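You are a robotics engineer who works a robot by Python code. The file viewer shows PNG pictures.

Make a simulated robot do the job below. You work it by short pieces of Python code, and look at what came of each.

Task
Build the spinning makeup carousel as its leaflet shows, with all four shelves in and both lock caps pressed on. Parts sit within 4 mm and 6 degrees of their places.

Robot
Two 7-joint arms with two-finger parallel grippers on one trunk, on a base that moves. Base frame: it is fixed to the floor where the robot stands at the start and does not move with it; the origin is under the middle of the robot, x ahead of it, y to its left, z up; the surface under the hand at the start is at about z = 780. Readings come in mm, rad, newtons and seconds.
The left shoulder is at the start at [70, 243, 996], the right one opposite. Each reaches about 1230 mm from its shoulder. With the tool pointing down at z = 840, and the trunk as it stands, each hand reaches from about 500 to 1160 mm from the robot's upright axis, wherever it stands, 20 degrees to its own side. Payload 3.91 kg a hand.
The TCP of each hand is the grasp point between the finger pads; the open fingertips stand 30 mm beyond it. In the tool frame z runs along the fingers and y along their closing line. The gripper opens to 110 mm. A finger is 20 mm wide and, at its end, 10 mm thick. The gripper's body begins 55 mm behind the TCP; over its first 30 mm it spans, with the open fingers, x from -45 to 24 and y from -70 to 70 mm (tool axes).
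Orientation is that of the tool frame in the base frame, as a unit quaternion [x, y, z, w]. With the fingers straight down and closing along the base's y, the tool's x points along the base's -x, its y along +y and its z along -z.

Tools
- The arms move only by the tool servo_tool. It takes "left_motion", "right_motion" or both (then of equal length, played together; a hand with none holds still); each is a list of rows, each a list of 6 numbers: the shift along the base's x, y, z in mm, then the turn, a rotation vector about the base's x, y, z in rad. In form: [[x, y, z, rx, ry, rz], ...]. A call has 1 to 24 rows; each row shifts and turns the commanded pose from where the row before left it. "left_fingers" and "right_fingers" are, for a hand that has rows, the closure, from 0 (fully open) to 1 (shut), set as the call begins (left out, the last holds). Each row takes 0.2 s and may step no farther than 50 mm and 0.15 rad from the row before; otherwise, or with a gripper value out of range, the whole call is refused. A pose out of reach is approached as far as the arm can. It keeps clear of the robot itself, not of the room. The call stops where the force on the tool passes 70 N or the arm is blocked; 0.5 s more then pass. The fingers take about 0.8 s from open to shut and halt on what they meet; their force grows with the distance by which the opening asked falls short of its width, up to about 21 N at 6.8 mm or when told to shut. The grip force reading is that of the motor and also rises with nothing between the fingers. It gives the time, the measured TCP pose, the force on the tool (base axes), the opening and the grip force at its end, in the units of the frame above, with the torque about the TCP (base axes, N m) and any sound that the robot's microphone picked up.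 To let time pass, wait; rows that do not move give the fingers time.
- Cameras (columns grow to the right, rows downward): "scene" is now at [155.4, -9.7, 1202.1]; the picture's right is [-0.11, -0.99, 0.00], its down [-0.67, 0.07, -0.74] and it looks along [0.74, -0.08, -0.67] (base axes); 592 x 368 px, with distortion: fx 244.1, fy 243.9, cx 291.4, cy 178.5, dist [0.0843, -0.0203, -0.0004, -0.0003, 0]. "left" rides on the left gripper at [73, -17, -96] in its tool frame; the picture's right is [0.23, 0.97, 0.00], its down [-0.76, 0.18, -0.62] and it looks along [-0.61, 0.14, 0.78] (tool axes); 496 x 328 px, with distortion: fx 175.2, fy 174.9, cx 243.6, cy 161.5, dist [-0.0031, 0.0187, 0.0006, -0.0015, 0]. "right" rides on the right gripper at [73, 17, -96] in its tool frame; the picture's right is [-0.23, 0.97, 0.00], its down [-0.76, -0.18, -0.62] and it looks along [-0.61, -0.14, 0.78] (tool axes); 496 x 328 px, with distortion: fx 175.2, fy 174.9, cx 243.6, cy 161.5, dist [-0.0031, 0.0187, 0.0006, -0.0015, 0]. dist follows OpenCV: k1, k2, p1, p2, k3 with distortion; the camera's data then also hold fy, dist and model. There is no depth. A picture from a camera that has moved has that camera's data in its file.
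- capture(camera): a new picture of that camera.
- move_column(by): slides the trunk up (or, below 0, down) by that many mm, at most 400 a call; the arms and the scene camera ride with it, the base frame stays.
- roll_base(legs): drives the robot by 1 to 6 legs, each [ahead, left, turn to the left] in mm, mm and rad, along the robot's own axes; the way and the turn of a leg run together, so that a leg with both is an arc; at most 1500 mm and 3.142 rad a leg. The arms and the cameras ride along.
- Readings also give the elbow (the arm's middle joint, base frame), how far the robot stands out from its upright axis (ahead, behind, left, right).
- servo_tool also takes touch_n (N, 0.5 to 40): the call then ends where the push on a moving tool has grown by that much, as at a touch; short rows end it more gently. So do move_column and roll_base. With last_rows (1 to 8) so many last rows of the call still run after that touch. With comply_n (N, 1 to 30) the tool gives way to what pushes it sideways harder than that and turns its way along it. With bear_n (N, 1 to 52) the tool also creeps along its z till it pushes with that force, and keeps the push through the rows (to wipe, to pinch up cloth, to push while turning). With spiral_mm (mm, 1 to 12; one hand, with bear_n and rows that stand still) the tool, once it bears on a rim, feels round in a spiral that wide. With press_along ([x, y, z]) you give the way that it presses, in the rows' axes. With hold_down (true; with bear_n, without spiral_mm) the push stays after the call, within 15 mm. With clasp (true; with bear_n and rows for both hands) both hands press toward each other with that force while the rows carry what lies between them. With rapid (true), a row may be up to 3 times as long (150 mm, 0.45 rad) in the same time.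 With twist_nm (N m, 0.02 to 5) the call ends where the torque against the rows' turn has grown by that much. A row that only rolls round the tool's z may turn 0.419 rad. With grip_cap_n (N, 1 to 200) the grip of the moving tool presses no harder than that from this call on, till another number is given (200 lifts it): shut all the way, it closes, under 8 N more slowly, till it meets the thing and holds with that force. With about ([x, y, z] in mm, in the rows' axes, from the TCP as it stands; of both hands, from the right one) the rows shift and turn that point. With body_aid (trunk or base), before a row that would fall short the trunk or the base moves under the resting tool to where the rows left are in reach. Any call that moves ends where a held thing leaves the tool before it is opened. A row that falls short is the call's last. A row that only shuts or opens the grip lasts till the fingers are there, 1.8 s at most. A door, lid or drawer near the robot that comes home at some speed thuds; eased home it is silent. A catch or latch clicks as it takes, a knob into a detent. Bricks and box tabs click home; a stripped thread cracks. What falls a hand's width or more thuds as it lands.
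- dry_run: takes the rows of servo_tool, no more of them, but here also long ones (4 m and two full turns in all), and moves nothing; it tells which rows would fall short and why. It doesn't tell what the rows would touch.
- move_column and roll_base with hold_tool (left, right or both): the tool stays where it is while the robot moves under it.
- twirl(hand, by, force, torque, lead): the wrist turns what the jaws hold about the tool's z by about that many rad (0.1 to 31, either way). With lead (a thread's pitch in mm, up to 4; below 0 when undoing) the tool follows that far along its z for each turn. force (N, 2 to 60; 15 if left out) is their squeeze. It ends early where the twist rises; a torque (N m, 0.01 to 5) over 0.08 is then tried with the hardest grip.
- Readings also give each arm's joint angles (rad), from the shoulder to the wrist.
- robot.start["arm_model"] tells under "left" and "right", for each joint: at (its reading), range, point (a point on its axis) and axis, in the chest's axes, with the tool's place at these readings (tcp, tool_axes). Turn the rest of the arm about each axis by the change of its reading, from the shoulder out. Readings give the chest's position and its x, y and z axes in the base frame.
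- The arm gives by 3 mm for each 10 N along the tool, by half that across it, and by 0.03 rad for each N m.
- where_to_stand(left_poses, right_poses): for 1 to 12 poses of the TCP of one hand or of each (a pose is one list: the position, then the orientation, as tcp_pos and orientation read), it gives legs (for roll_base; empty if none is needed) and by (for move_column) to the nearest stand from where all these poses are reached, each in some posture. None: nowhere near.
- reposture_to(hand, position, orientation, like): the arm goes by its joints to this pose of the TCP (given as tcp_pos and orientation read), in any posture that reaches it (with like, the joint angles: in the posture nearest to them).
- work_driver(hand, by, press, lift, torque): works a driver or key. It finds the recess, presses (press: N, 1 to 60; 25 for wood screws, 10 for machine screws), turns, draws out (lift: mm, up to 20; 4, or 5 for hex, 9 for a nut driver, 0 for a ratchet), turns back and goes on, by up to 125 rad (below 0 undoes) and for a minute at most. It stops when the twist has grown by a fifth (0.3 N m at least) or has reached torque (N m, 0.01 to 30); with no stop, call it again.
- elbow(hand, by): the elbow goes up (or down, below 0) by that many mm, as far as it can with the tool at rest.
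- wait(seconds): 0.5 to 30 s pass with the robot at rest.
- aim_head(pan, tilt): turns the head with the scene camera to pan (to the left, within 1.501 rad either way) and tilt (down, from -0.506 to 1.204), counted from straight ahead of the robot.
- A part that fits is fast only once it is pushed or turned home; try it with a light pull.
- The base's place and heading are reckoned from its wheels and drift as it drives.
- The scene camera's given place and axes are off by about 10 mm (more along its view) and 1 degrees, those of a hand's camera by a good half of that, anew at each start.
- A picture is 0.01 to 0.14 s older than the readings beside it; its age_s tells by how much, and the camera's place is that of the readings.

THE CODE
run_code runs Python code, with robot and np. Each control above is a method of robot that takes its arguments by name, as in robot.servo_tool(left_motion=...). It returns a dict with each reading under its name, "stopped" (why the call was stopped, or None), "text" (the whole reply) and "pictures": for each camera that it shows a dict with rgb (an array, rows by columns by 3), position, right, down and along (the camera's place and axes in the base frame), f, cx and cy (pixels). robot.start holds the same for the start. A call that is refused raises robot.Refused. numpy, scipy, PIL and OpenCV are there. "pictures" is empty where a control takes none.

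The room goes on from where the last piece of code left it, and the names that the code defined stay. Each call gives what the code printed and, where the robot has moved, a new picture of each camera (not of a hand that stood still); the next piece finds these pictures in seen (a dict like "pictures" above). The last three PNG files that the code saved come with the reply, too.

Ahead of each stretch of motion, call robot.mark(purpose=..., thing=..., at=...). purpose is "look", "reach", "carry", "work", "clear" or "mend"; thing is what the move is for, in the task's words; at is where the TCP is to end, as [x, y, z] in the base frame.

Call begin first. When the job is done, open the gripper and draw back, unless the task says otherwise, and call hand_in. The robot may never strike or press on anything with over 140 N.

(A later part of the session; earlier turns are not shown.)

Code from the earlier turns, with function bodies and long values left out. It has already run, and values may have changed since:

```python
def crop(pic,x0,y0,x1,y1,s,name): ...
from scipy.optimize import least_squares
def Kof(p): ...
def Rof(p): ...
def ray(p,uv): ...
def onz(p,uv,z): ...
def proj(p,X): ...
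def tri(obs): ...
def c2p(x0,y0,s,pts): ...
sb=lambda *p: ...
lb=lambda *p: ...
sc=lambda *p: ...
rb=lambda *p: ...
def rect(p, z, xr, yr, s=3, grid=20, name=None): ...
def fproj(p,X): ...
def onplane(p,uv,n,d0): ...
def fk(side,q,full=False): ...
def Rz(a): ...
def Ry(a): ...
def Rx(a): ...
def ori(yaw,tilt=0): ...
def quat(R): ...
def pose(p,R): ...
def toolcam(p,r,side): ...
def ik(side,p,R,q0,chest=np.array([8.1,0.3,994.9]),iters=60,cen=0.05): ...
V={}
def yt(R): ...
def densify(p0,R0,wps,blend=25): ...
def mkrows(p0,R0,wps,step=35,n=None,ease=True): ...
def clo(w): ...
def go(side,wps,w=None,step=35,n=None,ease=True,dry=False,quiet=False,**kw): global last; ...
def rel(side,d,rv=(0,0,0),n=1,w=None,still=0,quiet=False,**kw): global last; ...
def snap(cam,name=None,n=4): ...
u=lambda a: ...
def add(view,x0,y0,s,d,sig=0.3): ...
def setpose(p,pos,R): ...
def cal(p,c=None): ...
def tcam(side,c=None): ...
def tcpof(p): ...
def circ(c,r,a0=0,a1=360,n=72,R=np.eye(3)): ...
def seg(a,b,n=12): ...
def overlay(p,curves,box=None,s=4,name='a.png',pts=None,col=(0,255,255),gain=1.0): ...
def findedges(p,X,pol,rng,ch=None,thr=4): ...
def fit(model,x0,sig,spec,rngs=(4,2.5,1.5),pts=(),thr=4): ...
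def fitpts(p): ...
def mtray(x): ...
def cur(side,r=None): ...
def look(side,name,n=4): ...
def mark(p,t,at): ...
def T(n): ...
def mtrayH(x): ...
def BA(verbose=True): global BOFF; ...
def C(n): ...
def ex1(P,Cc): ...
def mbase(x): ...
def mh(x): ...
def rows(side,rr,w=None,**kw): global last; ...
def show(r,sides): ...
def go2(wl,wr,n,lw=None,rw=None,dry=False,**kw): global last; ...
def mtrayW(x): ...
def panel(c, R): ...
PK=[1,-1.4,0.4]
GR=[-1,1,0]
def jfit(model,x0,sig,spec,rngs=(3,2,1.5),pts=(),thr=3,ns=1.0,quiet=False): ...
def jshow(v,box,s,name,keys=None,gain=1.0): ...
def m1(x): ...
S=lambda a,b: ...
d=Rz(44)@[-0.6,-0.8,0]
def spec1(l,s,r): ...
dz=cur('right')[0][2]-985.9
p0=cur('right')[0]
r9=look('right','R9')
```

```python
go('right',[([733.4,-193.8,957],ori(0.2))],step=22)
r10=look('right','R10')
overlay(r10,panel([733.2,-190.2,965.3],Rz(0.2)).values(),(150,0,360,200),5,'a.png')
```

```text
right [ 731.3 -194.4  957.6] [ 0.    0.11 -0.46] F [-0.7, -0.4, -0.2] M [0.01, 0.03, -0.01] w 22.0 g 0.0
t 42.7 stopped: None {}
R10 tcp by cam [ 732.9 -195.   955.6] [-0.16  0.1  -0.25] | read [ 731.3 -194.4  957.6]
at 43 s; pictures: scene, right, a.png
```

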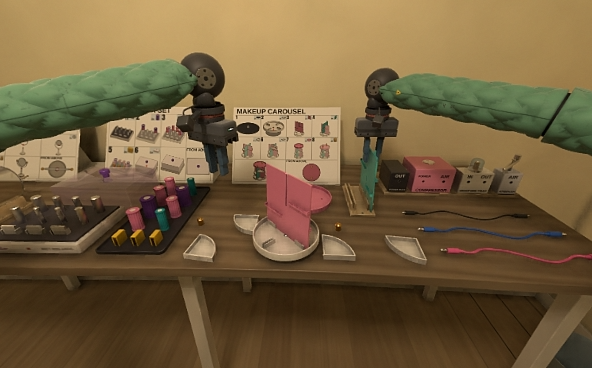

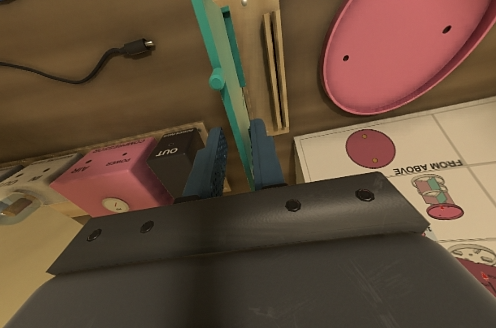

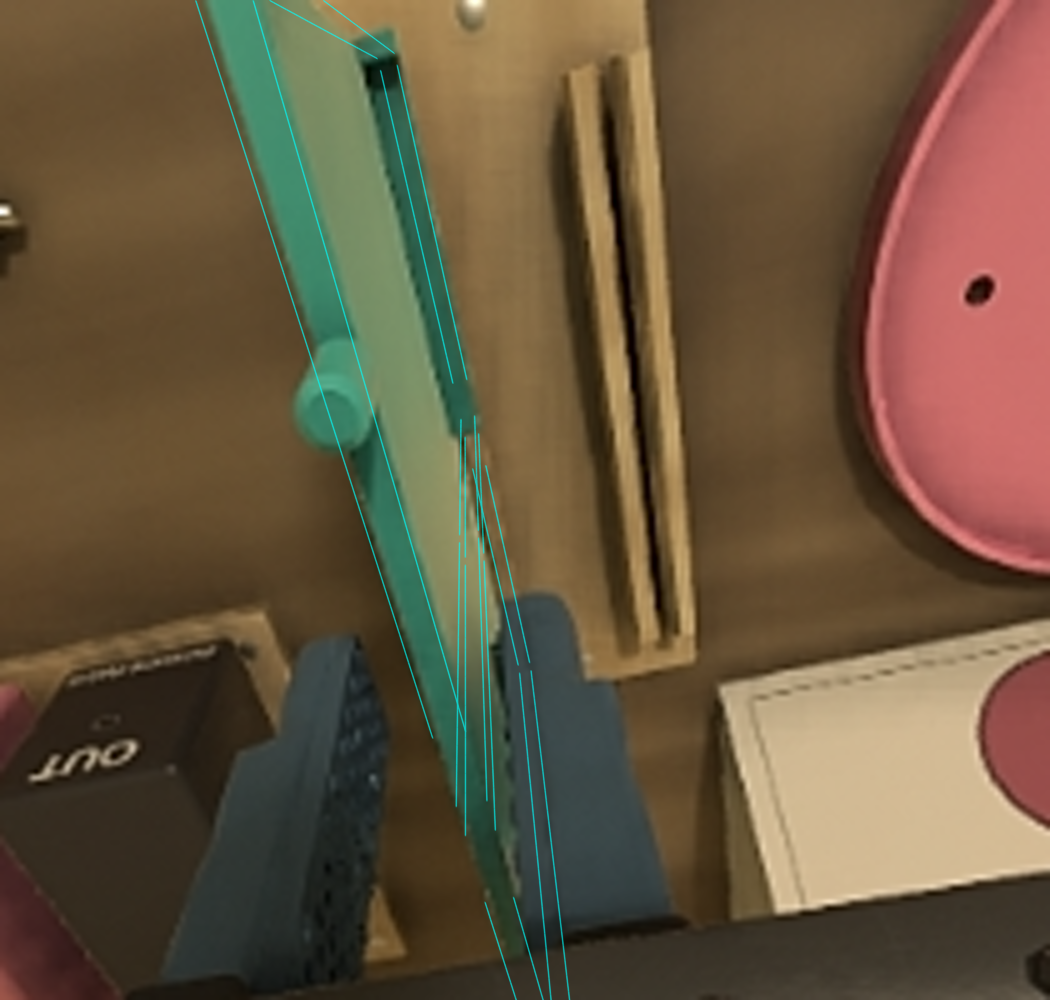

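```python
def specP(l,s):
    return [(l,'o',-1,None,S(57,72)),(l,'m','r',None,S(18,50)),(l,'g1a','r'),(l,'g1b','r'),(l,'enL',0,PK,S(4,25)),(l,'efL',0,PK,S(4,22)),(l,'sunL',0,None),(l,'sufL',0,PK,S(5,19)),(l,'tfR',0,PK,S(0,12)),(l,'tnR',0,PK,S(15,20)),(l,'bnL',0,PK,S(14,20)),(l,'bfL',0,PK,S(0,6)),
    (s,'m','r',None,S(22,80)),(s,'g1a','r'),(s,'g1b','r'),(s,'enR',0,PK,S(6,40)),(s,'efL',0,PK,S(4,40)),(s,'tnR',0,PK),(s,'tfR',0,PK)]
x1=jfit(m1,[520.6,58.6,795.3,44,0,0,0,0,0,1.5],[2,2,2,2,2,.5,.3,1,.3,2],specP('L14','S15'),rngs=(5,3,2,1.5))
jshow('L14',(0,0,230,200),6,'a.png',lambda k:k[:2]!='sd')
rel('right',[0,0.5,0],w=0,still=3)
mark('carry','green panel',[521,58,966])
rel('right',[0,0,42],n=4)
```

```text
fit [519.92  58.2  797.06  44.45  -0.28   0.29   0.19  -0.63   0.22   2.24] 
 sd [0.86 0.86 0.85 0.19 0.25 0.23 0.25 0.19 0.12 0.15]
 cams {'L14': array([-0.7, -0.2, -0.4,  2.7,  0.4, -1.6]), 'S15': array([-0.6,  0.2,  0.9,  0.6,  0.2, -0.2])}
   [('L14', 'o', 15, 0.0), ('L14', 'm', 32, 0.15), ('L14', 'g1a', 10, 0.08), ('L14', 'g1b', 10, -0.02), ('L14', 'enL', 16, -0.15), ('L14', 'efL', 18, 0.3), ('L14', 'sunL', 20, 0.01), ('L14', 'sufL', 14, -0.09), ('L14', 'tfR', 8, 0.01), ('L14', 'tnR', 1, 0.2), ('L14', 'bnL', 6, -0.12), ('L14', 'bfL', 6, -0.07), ('S15', 'm', 58, -0.1), ('S15', 'g1a', 10, -0.2), ('S15', 'g1b', 10, 0.1), ('S15', 'enR', 27, -0.2), ('S15', 'efL', 33, 0.1), ('S15', 'tnR', 20, -0.1), ('S15', 'tfR', 20, -0.0)]
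right [ 731.5 -193.9  958.1] [ 0.   -0.   -0.46] F [0.6, -0.4, 0.8] M [0.04, 0.03, 0.01] w 3.9 g 20.7
t 44.1 stopped: None {'left_mean force': [0.17, 0.11, -0.09], 'right_mean force': [-0.45, -0.01, -0.29]}
right [ 731.4 -195.2  999.4] [ 0.   -0.   -0.46] F [-0.3, 0.1, -1.4] M [0.03, -0.01, 0.01] w 3.9 g 21.2
t 45.5 stopped: None {}
at 46 s; pictures: scene, right, a.png
```

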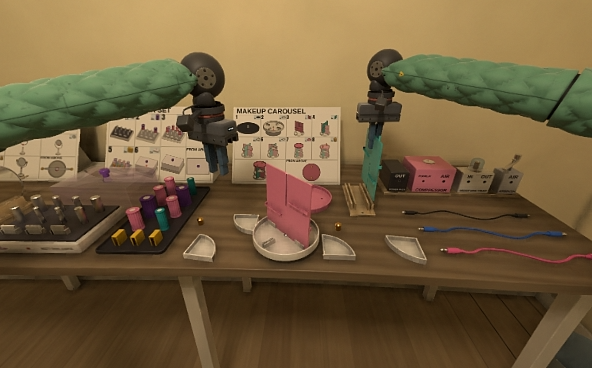

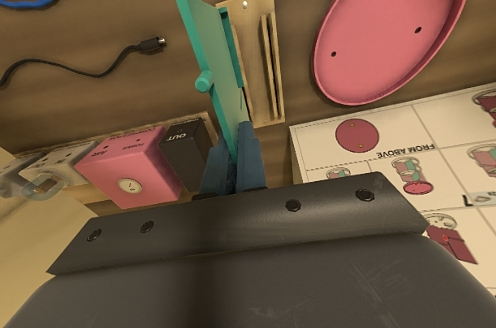

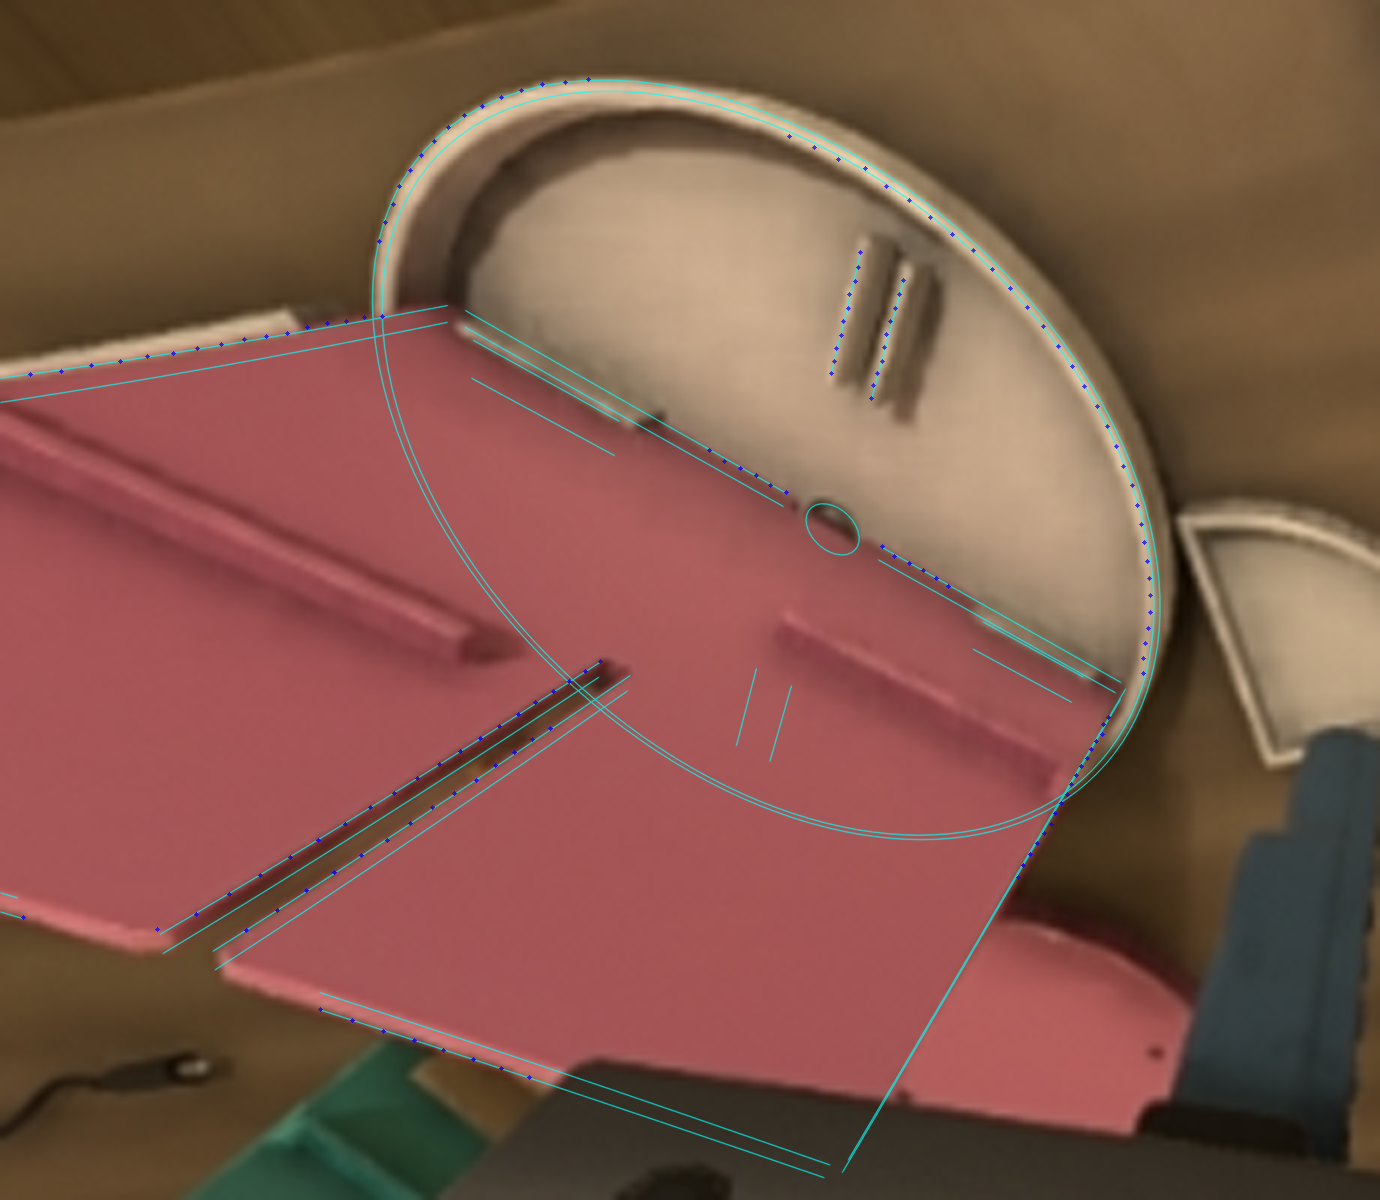

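```python
g=np.array([524.9,53.7,1155.])
wp=[([690,-145,1110],ori(-15)),([630,-70,1165],ori(-32)),(g+[6,-6,15],ori(-46)),(g,None)]
go('right',wp,dry=True)
go('right',wp,step=28)
r11=look('right','R11');l15=look('left','L15');snap('scene','S16')
def m2(x):
    d=m1(x[:10]);Rt=Rz(x[3]);Rp=Rt@Rz(x[7])@Ry(x[8])@Rx(x[9]);top=np.array(x[:3])+Rt@x[4:7]+Rp@[0,0,180]
    Rg=Rt@Rz(-90);R=Rg@Rz(x[13])@Ry(x[14])@Rx(x[15])
    d.update({'G'+k:v for k,v in panel(top+Rg@x[10:13]+R@[0,0,180],R).items()});return d
x2=np.r_[x1,0,0,7.5,0,0,0]
kf=lambda k:k[:2]!='sd' and k[:3]!='Gsu'
M=[v for k,v in m2(x2).items() if kf(k)]
overlay(l15,M,(0,0,230,328),4,'a.png');overlay(C('S16'),M,(235,80,335,270),6,'c.png');crop(V['L15'],0,130,100,230,10,'b.png')
```

```text
every row is in reach
right [ 523.4   55.7 1157.3] [-45.65   0.21   0.09] F [0.0, 0.0, -0.8] M [-0.01, 0.02, 0.0] w 3.9 g 21.0
t 49.3 stopped: None {}
R11 tcp by cam [ 525.7   55.5 1156.9] [-45.73   0.17   0.05] | read [ 523.4   55.7 1157.3]
L15 tcp by cam [547.  224.2 996.6] [-25.22   0.27   0.02] | read [547.1 224.3 997.1]
at 49 s; pictures: scene, right, a.png, c.png, b.png
```

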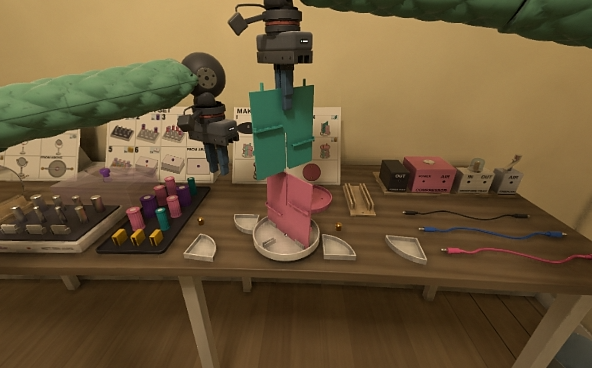

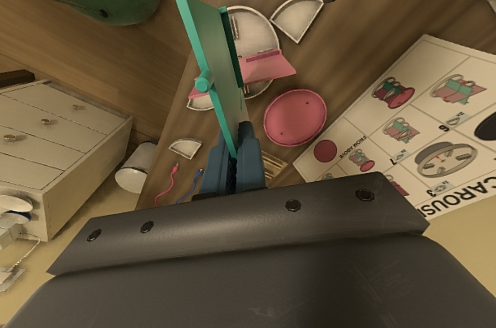

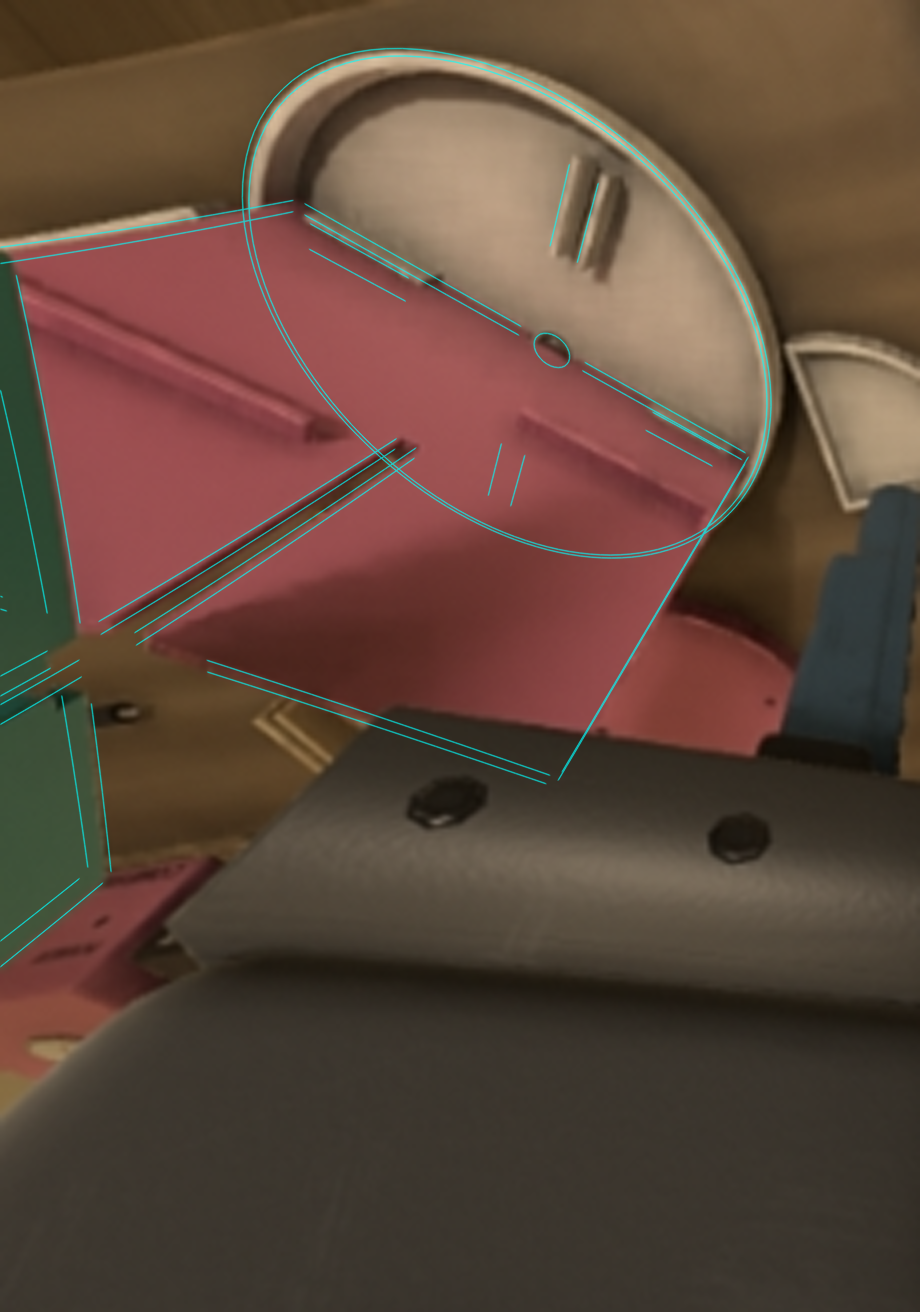

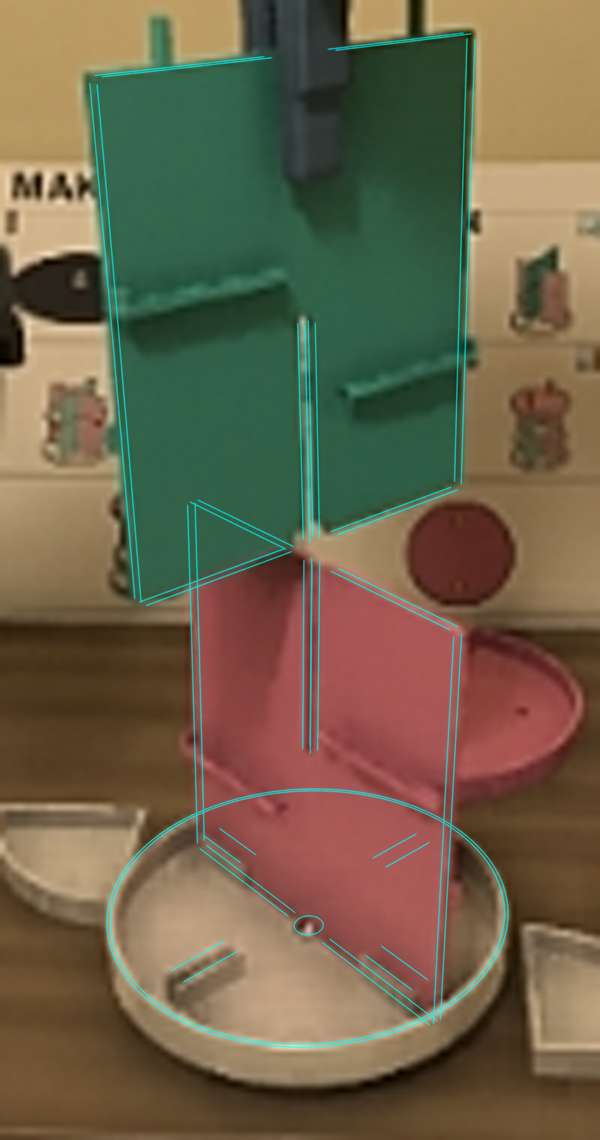

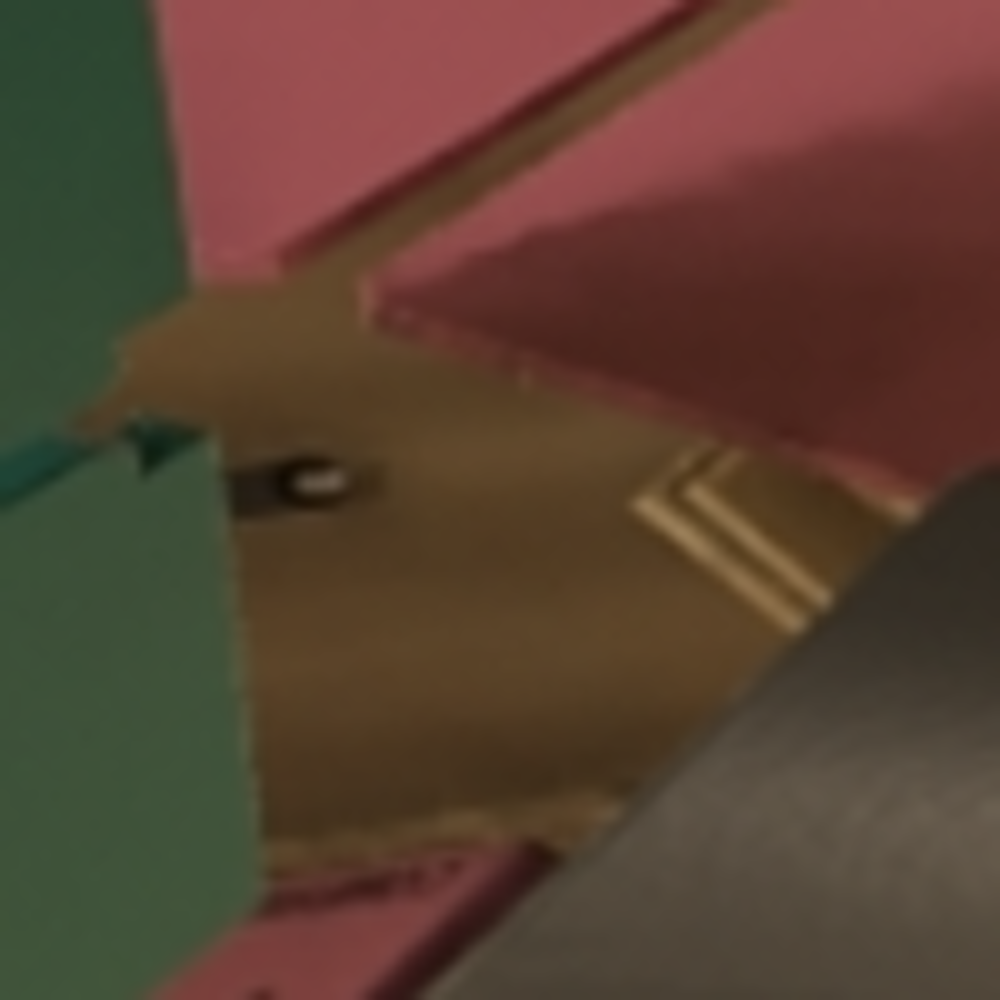

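```python
_panel=panel
def panel(c,R):
    d=_panel(c,R);f=lambda *a:np.array(c)+R@np.array(a,float)
    d['axd']=seg(f(0,0,-170),f(0,0,-93),20);d['axu']=seg(f(0,0,-87),f(0,0,-5),20)
    d['pegn']=circ(f(-55,0,13.5),3,n=20,R=R);d['pegf']=circ(f(55,0,13.5),3,n=20,R=R);return d
def spec2(l,s,r):
    return [(l,'o',-1,None,S(57,72)),(l,'m','r',None,S(18,50)),(l,'g1a','r'),(l,'g1b','r'),(l,'enL',0,PK,S(4,18)),(l,'efL',0,PK,S(4,22)),(l,'sunL',0,None,S(0,19)),(l,'sufL',0,PK,S(5,19)),(l,'tfR',0,PK,S(0,12)),
    (l,'GbnL',0,PK,S(10,20)),(l,'GbfL',0,GR),(l,'GefL',0,GR),(l,'GsdfL',0,None,S(2,5)),
    (s,'m','r',None,S(22,80)),(s,'g1a','r'),(s,'g1b','r'),(s,'enR',0,PK,S(6,40)),(s,'efL',0,PK,S(4,30)),(s,'tnR',0,PK),(s,'axu','d',None,S(0,17)),
    (s,'GenL',0,GR),(s,'GefR',0,GR),(s,'GtnL',0,GR),(s,'GtfL',0,GR,S(4,20)),(s,'GbnR',0,GR),(s,'GbfR',0,GR),(s,'Gaxd','r'),
    (r,'o',-1,None,S(0,40)),(r,'tfR',0,PK),(r,'GtnR',0,GR,S(0,16))]
crop(V['R11'],170,0,310,130,8,'b.png')
x2=jfit(m2,np.r_[x1,0,1,9,0,0,0],[2,2,2,2,2,.5,.3,1,.3,2,4,4,4,1,1,1],spec2('L15','S16','R11'),rngs=(3,2,1.5))
kf=lambda k:k[:2]!='sd' and k[:3]not in('Gsu','peg') and 'ax' not in k
jshow('L15',(0,50,150,250),6,'a.png',kf);jshow('R11',(170,0,310,130),8,'c.png',kf)
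```

```text
fit [520.68  58.48 797.19  44.4   -0.17   0.89   0.34  -0.46   0.26   2.61  -1.56   0.38   9.48  -0.09  -0.06   0.16] 
 sd [0.7  0.72 0.78 0.18 0.28 0.33 0.26 0.19 0.13 0.18 0.39 0.2  0.26 0.18 0.13 0.18]
 cams {'L15': array([ 0.1,  1.1,  0.2,  3.8, -0.7, -1.5]), 'R11': array([-1. , -1.1,  0.1, -1.6, -1. , -0. ]), 'S16': array([ 0.1, -0.2,  0. ,  1.8, -0.7,  0.8])}
   [('L15', 'o', 15, 0.02), ('L15', 'm', 32, 0.26), ('L15', 'g1a', 10, 0.1), ('L15', 'g1b', 10, -0.1), ('L15', 'enL', 14, -0.08), ('L15', 'efL', 18, 0.3), ('L15', 'sunL', 19, 0.0), ('L15', 'sufL', 14, -0.1), ('L15', 'tfR', 8, 0.2), ('L15', 'GbnL', 10, -0.06), ('L15', 'GbfL', 20, -0.01), ('L15', 'GefL', 4, 0.15), ('L15', 'GsdfL', 1, -0.11), ('S16', 'm', 58, -0.09), ('S16', 'g1a', 10, -0.0), ('S16', 'g1b', 10, 0.1), ('S16', 'enR', 27, -0.49), ('S16', 'efL', 24, -0.01), ('S16', 'tnR', 20, -0.18), ('S16', 'axu', 17, 0.31), ('S16', 'GenL', 38, 0.2), ('S16', 'GefR', 37, -0.21), ('S16', 'GtnL', 15, -0.1), ('S16', 'GtfL', 15, -0.29), ('S16', 'GbnR', 20, 0.0), ('S16', 'GbfR', 20, 0.16), ('S16', 'Gaxd', 20, -0.21), ('R11', 'o', 30, -0.02), ('R11', 'tfR', 20, -0.09), ('R11', 'GtnR', 13, 0.07)]
at 49 s; pictures: b.png, a.png, c.png
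```

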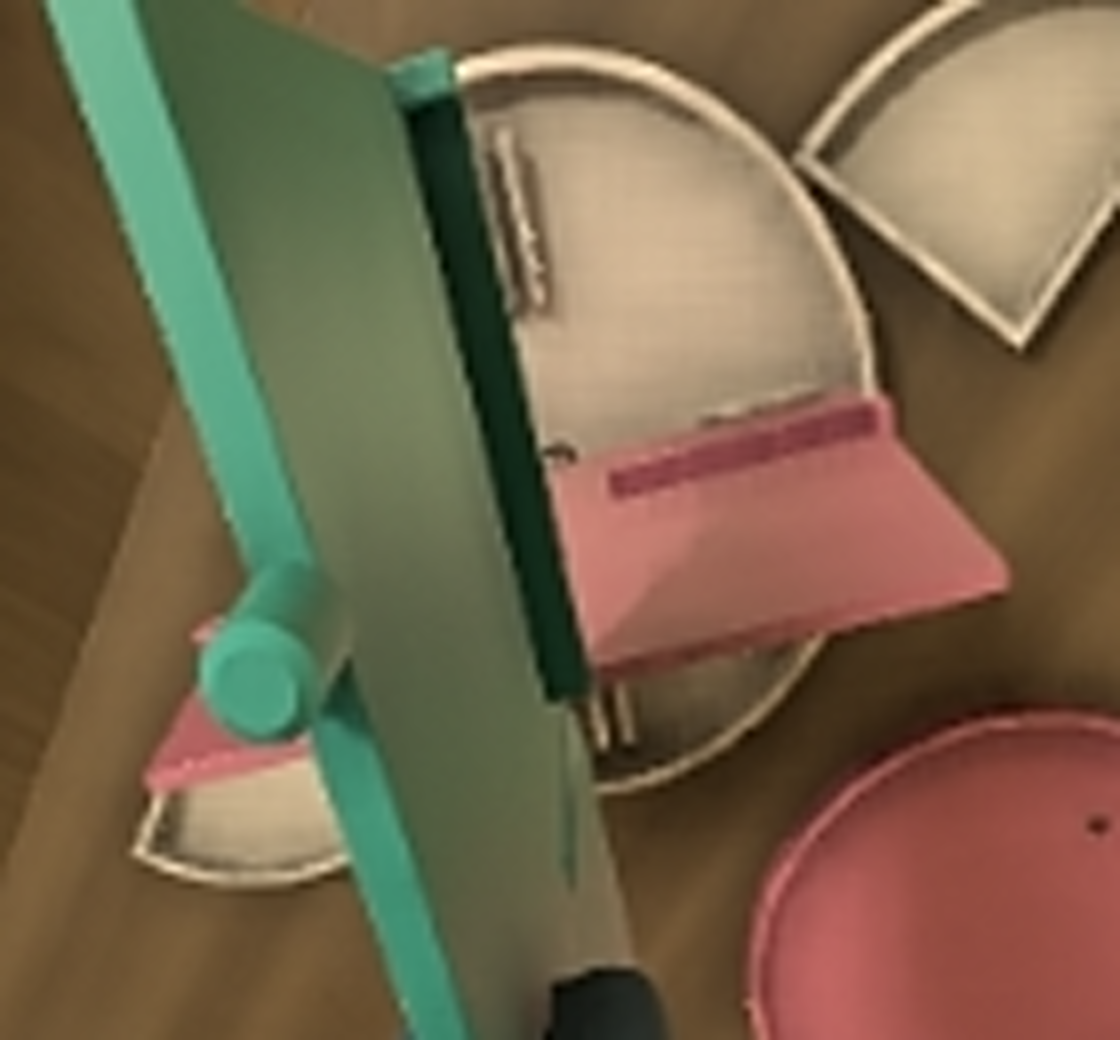

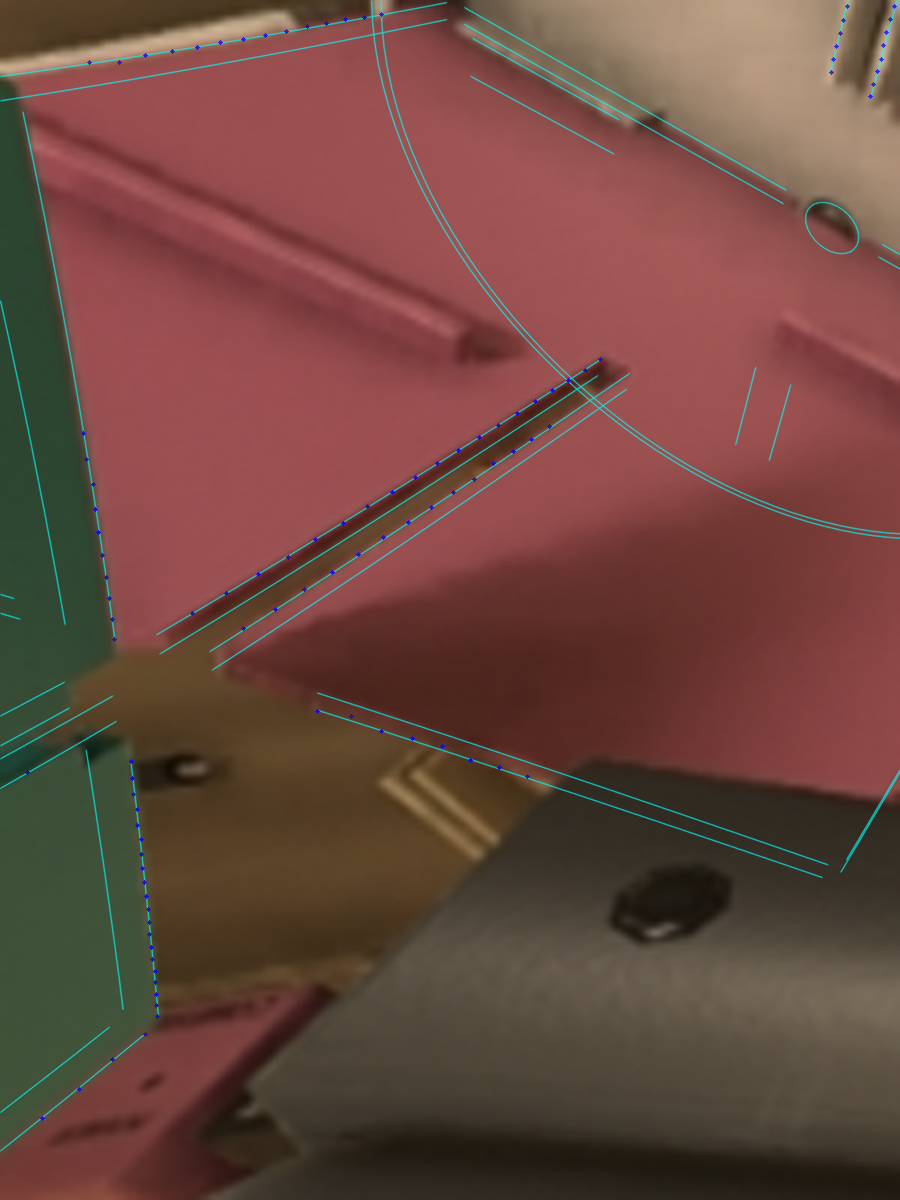

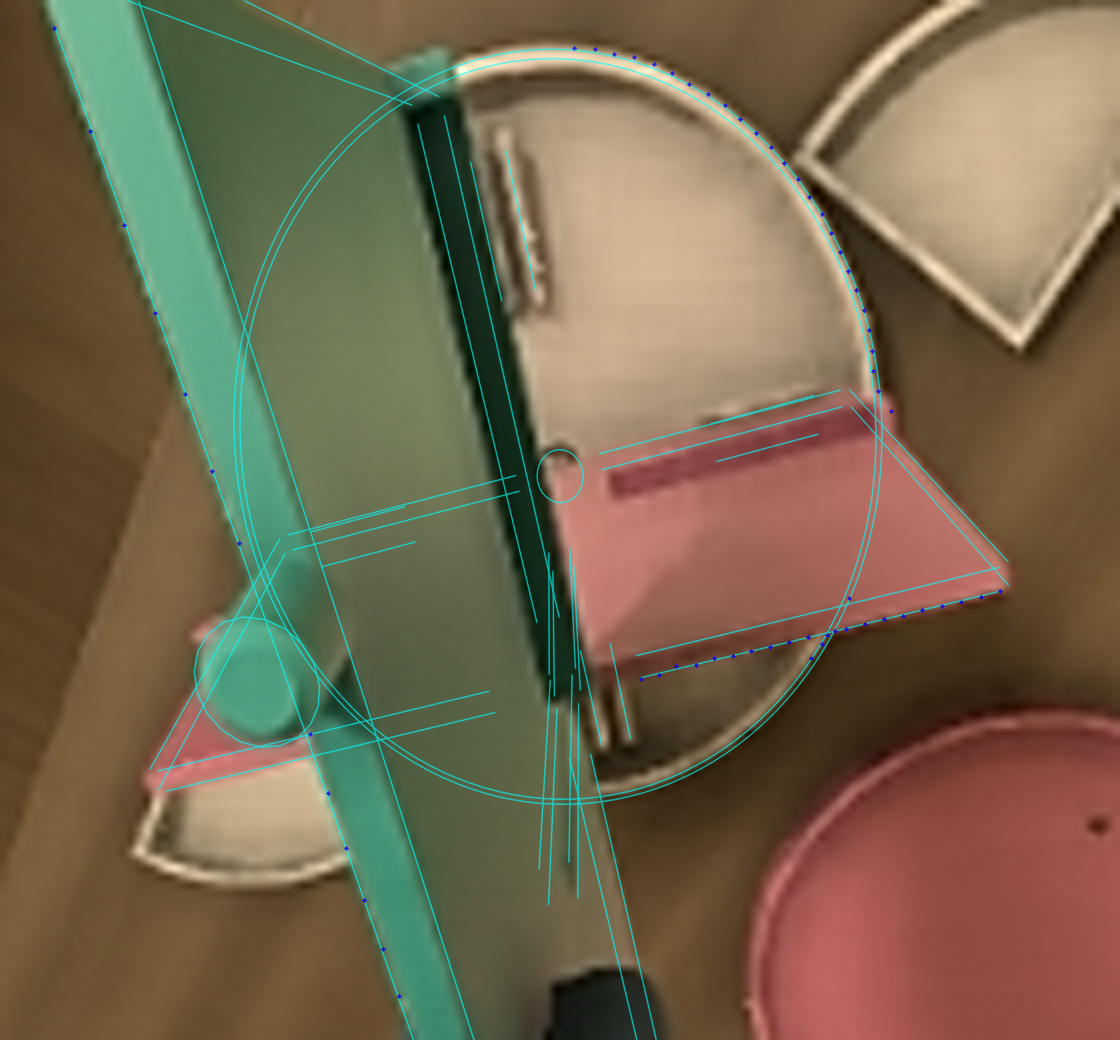

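```python
Rg=Rz(-45.7)
d=Rg@[1.2,-0.4,0]
rows('right',[d+[0,0,-3],[0,0,-4],[0,0,-3]]+[[0,0,-1.8]]*9,touch_n=3.5)
r12=look('right','R12');l16=look('left','L16');snap('scene','S17')
crop(V['L16'],0,100,120,220,9,'b.png');crop(V['S17'],245,130,325,260,8,'a.png')
```

```text
right [ 523.7   55.2 1131.5] [-45.65   0.32   0.13] F [-0.1, 0.3, -1.0] M [-0.01, -0.03, -0.01] w 3.9 g 20.9
t 52.1 stopped: None {}
R12 tcp by cam [ 525.2   55.9 1129.8] [-45.73   0.29   0.06] | read [ 523.7   55.2 1131.5]
L16 tcp by cam [547.  224.7 996.6] [-25.22   0.29  -0.01] | read [547.  224.8 997. ]
at 52 s; pictures: scene, right, b.png, a.png
```

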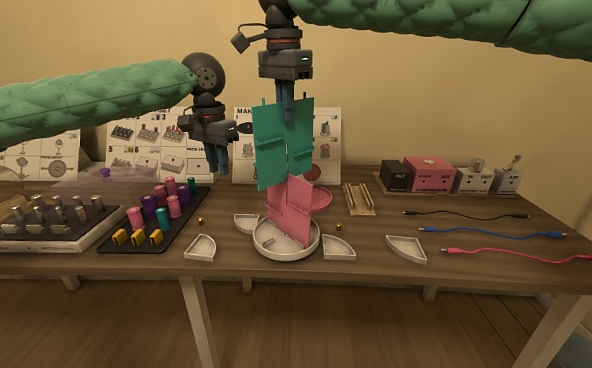

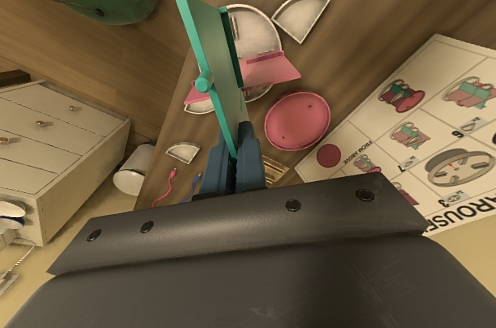

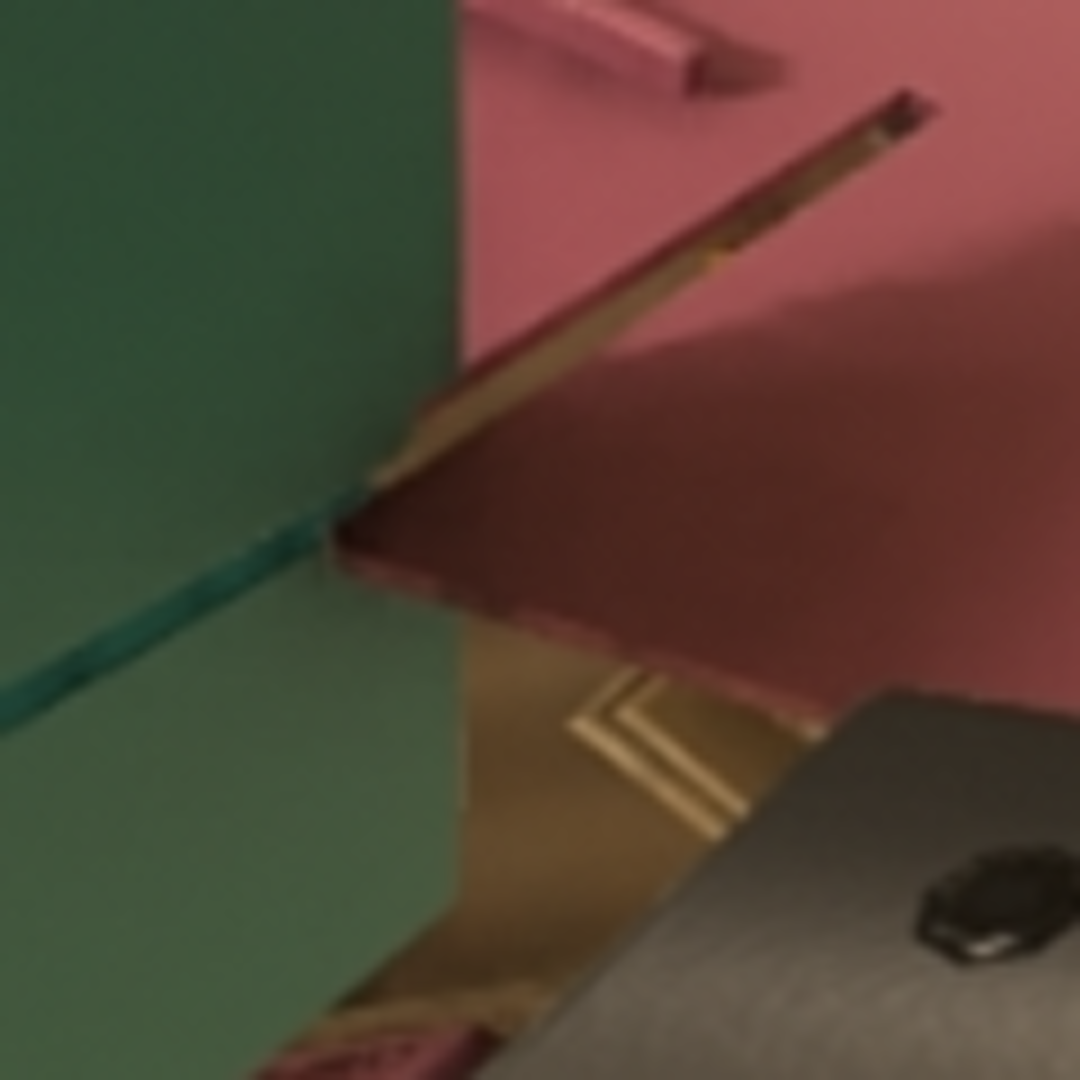

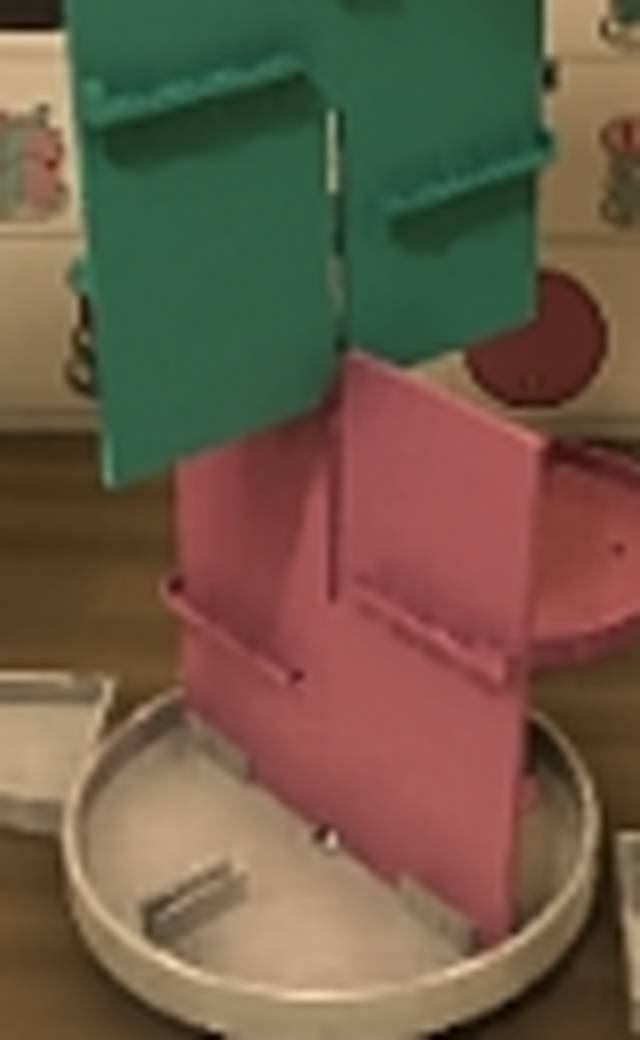

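```python
d=Rg@[-3.0,-0.6,0]
rel('right',d+[0,0,-66],n=14,touch_n=4)
r13=look('right','R13');l17=look('left','L17');snap('scene','S18')
def m3(x):
    d=m1(x[:10]);Rt=Rz(x[3]);Rg=Rt@Rz(-90);R=Rg@Rz(x[13])@Ry(x[14])@Rx(x[15])
    d.update({'G'+k:v for k,v in panel(np.array(x[:3])+Rg@x[10:13]+R@[0,0,180],R).items()});return d
x3=np.r_[x2[:10],3,0,cur('right')[0][2]-1156.9+189.8,0,0,0]
M=[v for k,v in m3(x3).items() if kf(k)]
overlay(l17,M,(0,0,230,260),5,'a.png');overlay(C('S18'),M,(235,120,335,270),8,'c.png');overlay(r13,M,(170,0,310,130),8,'b.png')
```

```text
right [ 521.2   56.7 1064.7] [-45.65   0.32   0.13] F [0.0, -0.8, -1.2] M [0.02, 0.05, -0.02] w 3.9 g 20.8
t 55.3 stopped: None {}
R13 tcp by cam [ 523.1   57.2 1064.8] [-45.61   0.24   0.  ] | read [ 521.2   56.7 1064.7]
L17 tcp by cam [547.  224.6 996.6] [-25.22   0.28  -0.  ] | read [547.  224.8 997. ]
at 55 s; pictures: scene, right, a.png, c.png, b.png
```

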